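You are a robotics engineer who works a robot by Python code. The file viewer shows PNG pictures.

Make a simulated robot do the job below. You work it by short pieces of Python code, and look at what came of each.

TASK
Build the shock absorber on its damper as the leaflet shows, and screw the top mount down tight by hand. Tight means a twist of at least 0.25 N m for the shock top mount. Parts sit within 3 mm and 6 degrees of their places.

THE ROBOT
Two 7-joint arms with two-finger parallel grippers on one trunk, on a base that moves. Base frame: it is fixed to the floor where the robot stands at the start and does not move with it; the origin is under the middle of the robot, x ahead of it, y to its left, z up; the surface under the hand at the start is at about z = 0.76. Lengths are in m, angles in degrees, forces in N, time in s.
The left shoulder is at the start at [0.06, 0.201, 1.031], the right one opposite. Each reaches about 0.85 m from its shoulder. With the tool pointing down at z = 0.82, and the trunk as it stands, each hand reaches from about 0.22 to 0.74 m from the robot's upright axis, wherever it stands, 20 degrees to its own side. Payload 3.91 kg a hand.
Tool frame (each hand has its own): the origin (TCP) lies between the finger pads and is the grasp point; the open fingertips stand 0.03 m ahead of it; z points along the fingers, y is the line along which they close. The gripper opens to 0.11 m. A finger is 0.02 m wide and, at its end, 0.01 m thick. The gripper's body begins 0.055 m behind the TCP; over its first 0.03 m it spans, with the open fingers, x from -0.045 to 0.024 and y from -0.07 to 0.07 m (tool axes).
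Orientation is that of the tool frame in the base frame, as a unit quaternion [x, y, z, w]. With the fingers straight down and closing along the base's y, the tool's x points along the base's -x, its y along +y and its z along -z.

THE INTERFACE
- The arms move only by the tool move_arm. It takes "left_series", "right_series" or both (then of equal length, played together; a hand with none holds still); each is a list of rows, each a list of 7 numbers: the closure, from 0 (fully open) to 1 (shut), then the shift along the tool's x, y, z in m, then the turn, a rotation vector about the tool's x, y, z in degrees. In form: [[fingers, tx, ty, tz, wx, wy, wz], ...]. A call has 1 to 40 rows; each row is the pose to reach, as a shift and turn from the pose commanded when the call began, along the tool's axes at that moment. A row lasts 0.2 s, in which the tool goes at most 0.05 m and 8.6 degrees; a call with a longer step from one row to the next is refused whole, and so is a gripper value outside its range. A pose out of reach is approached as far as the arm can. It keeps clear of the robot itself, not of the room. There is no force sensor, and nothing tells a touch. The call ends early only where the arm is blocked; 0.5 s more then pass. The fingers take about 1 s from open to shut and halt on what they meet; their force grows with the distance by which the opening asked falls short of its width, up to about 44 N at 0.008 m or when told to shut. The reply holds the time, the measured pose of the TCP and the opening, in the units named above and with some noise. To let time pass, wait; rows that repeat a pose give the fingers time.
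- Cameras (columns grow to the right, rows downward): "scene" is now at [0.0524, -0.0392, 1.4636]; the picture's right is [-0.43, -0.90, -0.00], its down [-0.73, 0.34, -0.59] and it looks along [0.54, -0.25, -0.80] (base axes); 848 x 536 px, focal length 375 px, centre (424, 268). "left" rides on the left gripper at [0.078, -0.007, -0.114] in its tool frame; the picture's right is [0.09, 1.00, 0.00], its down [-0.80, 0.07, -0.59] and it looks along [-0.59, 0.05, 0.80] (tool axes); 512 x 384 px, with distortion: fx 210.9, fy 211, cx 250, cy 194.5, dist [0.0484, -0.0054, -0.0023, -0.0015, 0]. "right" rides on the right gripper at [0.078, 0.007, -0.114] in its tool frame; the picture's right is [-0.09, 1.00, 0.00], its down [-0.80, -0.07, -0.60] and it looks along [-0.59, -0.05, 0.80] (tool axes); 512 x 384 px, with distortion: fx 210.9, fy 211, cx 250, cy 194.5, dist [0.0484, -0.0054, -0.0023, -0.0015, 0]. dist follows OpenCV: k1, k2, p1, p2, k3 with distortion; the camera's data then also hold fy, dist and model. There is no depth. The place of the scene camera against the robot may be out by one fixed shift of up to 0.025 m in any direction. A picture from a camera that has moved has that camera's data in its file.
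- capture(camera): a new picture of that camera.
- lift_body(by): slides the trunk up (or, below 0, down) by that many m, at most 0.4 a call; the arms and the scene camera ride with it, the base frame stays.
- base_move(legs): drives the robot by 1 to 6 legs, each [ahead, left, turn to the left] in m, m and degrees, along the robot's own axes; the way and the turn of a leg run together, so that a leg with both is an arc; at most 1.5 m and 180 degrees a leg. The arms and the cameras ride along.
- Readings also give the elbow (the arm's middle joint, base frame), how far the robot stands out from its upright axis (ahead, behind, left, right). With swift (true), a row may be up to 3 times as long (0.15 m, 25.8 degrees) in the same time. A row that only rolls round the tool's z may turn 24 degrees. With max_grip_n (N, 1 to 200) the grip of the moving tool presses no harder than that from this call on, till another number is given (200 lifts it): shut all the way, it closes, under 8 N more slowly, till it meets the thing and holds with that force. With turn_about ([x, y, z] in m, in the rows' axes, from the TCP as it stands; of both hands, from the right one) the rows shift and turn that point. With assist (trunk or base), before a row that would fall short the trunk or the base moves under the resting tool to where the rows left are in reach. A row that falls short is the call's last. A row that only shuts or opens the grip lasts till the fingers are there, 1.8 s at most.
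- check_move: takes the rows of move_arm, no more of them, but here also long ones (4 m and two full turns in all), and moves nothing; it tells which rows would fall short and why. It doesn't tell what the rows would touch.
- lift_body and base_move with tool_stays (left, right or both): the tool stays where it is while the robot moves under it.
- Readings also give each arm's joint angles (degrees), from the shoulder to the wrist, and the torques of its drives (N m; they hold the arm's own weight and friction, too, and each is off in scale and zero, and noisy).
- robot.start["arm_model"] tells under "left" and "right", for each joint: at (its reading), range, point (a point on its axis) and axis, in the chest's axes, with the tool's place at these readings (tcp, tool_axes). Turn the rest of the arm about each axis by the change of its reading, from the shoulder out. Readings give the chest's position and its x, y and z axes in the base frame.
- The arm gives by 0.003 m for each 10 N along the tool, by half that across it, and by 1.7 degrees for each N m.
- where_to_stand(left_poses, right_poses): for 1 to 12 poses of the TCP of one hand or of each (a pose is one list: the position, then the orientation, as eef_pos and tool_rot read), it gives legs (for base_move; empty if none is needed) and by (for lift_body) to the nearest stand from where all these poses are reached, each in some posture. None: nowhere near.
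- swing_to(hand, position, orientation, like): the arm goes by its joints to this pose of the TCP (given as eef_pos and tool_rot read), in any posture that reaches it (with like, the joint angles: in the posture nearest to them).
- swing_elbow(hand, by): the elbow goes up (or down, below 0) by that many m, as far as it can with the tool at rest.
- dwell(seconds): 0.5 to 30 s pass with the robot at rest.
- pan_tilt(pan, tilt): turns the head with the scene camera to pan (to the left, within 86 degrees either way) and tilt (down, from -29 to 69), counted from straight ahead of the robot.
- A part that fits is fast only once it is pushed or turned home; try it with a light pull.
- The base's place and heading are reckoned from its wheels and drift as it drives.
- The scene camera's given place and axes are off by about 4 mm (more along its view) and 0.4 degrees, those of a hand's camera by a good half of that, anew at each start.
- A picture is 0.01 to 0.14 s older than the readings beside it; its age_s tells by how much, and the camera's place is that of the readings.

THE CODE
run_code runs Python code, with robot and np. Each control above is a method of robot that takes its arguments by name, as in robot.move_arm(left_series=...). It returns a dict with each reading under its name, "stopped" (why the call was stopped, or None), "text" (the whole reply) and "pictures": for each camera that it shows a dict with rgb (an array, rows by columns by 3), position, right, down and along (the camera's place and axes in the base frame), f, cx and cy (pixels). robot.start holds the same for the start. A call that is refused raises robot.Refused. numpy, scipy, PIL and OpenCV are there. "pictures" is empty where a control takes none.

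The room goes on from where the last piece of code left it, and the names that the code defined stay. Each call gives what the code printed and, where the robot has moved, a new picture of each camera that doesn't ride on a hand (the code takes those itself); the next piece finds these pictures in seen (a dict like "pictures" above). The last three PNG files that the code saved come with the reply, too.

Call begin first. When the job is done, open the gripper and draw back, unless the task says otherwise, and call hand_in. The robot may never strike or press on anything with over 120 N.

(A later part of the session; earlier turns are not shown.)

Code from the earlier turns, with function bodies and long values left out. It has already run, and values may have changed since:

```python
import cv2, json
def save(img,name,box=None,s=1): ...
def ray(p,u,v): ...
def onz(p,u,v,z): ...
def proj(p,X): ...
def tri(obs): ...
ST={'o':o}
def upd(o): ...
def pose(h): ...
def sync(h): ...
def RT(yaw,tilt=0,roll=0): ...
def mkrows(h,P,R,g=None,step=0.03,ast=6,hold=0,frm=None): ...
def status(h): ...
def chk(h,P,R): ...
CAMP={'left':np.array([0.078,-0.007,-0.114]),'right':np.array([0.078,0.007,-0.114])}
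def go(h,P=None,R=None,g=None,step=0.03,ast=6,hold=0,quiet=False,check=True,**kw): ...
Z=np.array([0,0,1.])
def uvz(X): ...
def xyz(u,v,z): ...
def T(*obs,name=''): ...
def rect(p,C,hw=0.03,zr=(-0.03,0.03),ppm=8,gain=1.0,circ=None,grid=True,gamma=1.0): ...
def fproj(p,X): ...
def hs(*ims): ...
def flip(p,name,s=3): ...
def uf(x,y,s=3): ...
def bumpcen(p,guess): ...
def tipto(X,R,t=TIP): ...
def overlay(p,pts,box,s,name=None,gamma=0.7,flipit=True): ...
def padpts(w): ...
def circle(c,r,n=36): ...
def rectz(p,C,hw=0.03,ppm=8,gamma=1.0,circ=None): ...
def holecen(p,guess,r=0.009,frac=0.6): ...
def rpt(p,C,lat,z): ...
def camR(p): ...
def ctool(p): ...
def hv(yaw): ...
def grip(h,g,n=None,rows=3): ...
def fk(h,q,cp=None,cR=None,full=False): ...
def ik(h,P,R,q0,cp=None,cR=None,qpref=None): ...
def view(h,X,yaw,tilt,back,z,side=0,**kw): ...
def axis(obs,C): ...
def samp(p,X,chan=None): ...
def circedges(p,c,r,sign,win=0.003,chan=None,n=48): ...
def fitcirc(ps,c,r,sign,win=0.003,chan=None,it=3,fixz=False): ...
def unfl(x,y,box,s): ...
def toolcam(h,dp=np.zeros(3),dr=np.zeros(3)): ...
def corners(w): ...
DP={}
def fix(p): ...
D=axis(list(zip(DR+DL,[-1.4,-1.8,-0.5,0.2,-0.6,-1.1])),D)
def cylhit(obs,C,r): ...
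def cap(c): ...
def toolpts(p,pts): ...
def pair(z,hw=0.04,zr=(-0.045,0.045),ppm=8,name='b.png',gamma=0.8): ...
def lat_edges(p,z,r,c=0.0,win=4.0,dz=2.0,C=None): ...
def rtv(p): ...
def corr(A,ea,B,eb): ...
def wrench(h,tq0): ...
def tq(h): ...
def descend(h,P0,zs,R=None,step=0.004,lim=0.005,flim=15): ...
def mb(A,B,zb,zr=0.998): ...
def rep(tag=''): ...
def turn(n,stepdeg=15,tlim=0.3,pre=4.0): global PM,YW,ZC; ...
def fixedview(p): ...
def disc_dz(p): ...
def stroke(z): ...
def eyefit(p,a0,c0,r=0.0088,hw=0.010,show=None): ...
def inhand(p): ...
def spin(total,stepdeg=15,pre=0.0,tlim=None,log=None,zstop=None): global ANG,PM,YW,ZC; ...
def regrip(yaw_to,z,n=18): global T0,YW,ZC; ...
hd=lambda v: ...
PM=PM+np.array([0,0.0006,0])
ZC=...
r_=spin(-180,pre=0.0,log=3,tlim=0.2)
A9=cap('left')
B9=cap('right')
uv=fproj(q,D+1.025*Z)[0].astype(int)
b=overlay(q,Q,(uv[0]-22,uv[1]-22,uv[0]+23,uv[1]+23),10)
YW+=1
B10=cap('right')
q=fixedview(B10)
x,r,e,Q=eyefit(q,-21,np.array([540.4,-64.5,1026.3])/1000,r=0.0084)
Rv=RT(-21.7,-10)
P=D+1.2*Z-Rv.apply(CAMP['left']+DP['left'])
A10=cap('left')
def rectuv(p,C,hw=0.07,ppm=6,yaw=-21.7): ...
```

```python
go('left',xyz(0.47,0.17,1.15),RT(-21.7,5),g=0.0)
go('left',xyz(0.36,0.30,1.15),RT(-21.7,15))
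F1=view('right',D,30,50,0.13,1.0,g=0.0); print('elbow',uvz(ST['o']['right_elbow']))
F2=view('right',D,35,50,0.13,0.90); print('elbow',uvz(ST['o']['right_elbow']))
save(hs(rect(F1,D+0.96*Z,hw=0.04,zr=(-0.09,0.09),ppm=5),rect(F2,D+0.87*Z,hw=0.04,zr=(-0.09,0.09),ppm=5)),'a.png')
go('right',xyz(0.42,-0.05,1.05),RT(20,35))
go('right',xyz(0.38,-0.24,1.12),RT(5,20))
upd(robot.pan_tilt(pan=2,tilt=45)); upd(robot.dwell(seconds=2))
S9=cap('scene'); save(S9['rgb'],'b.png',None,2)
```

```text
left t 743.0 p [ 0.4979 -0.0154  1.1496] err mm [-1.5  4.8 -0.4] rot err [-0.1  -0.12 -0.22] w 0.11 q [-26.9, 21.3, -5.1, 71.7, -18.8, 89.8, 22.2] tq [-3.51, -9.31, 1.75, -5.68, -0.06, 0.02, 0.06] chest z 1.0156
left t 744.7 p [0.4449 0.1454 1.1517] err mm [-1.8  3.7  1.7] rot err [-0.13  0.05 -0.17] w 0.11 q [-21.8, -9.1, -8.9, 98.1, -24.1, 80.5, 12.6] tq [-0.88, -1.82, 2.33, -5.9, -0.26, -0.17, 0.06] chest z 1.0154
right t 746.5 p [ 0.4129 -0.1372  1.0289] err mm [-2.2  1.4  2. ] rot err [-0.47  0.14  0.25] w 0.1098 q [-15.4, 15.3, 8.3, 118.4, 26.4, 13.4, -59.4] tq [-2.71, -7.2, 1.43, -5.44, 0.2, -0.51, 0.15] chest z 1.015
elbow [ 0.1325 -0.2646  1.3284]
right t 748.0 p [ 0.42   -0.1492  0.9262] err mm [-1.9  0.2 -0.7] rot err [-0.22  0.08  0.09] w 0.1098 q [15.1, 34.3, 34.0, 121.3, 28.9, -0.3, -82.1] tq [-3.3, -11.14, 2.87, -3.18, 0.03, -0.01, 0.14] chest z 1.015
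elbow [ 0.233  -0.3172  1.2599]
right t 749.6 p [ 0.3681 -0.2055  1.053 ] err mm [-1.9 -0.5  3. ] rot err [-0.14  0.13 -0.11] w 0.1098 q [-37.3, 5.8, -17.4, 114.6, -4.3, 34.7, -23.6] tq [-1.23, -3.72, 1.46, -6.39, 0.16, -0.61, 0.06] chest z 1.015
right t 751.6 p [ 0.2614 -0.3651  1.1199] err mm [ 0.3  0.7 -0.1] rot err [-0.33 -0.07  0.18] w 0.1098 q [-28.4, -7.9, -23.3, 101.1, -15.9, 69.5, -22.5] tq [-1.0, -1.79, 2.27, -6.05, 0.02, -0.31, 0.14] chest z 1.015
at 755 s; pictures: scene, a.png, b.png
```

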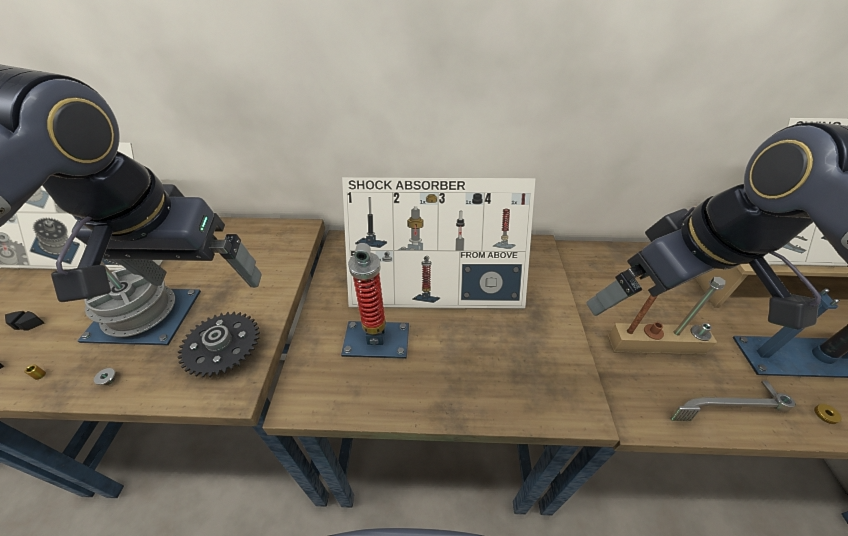

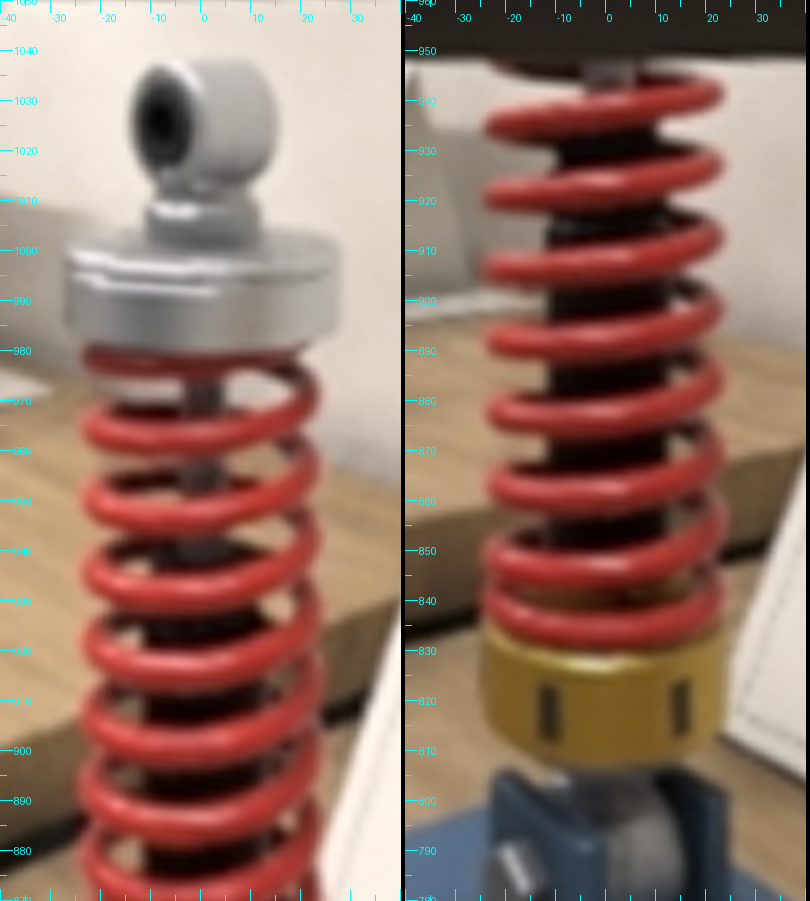

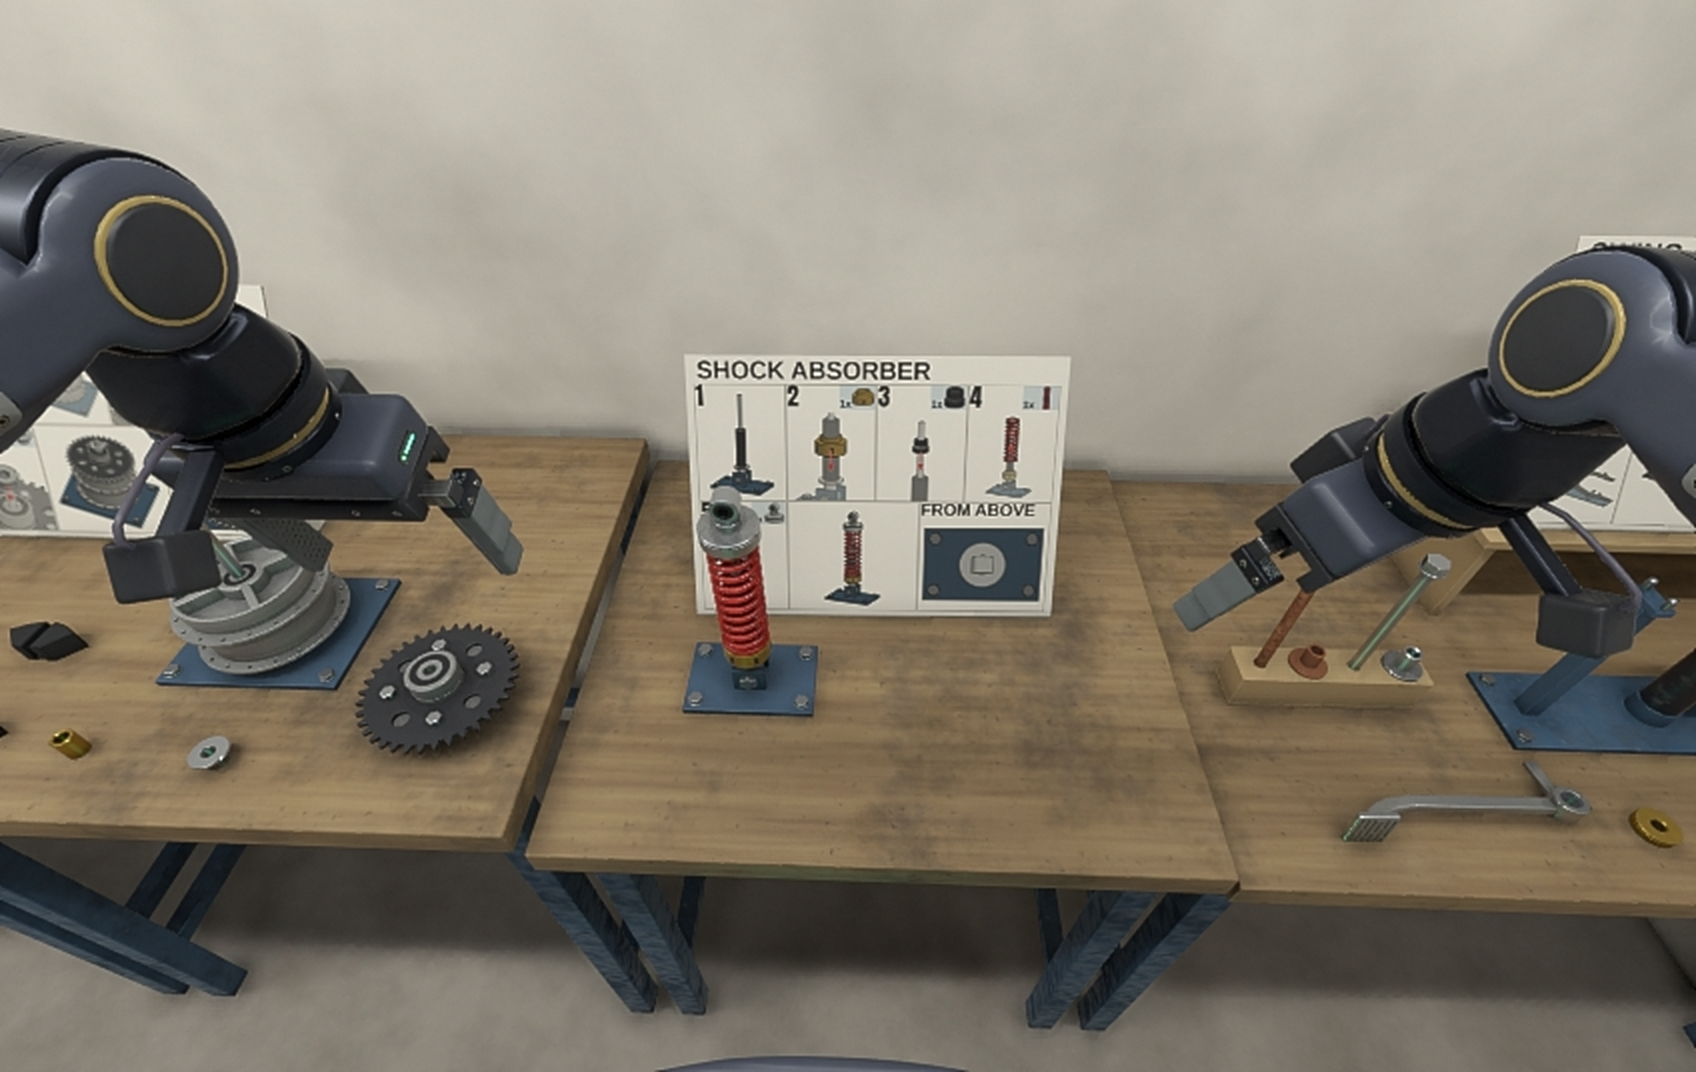

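Request:
hand_in()

```text
Handed in.
```

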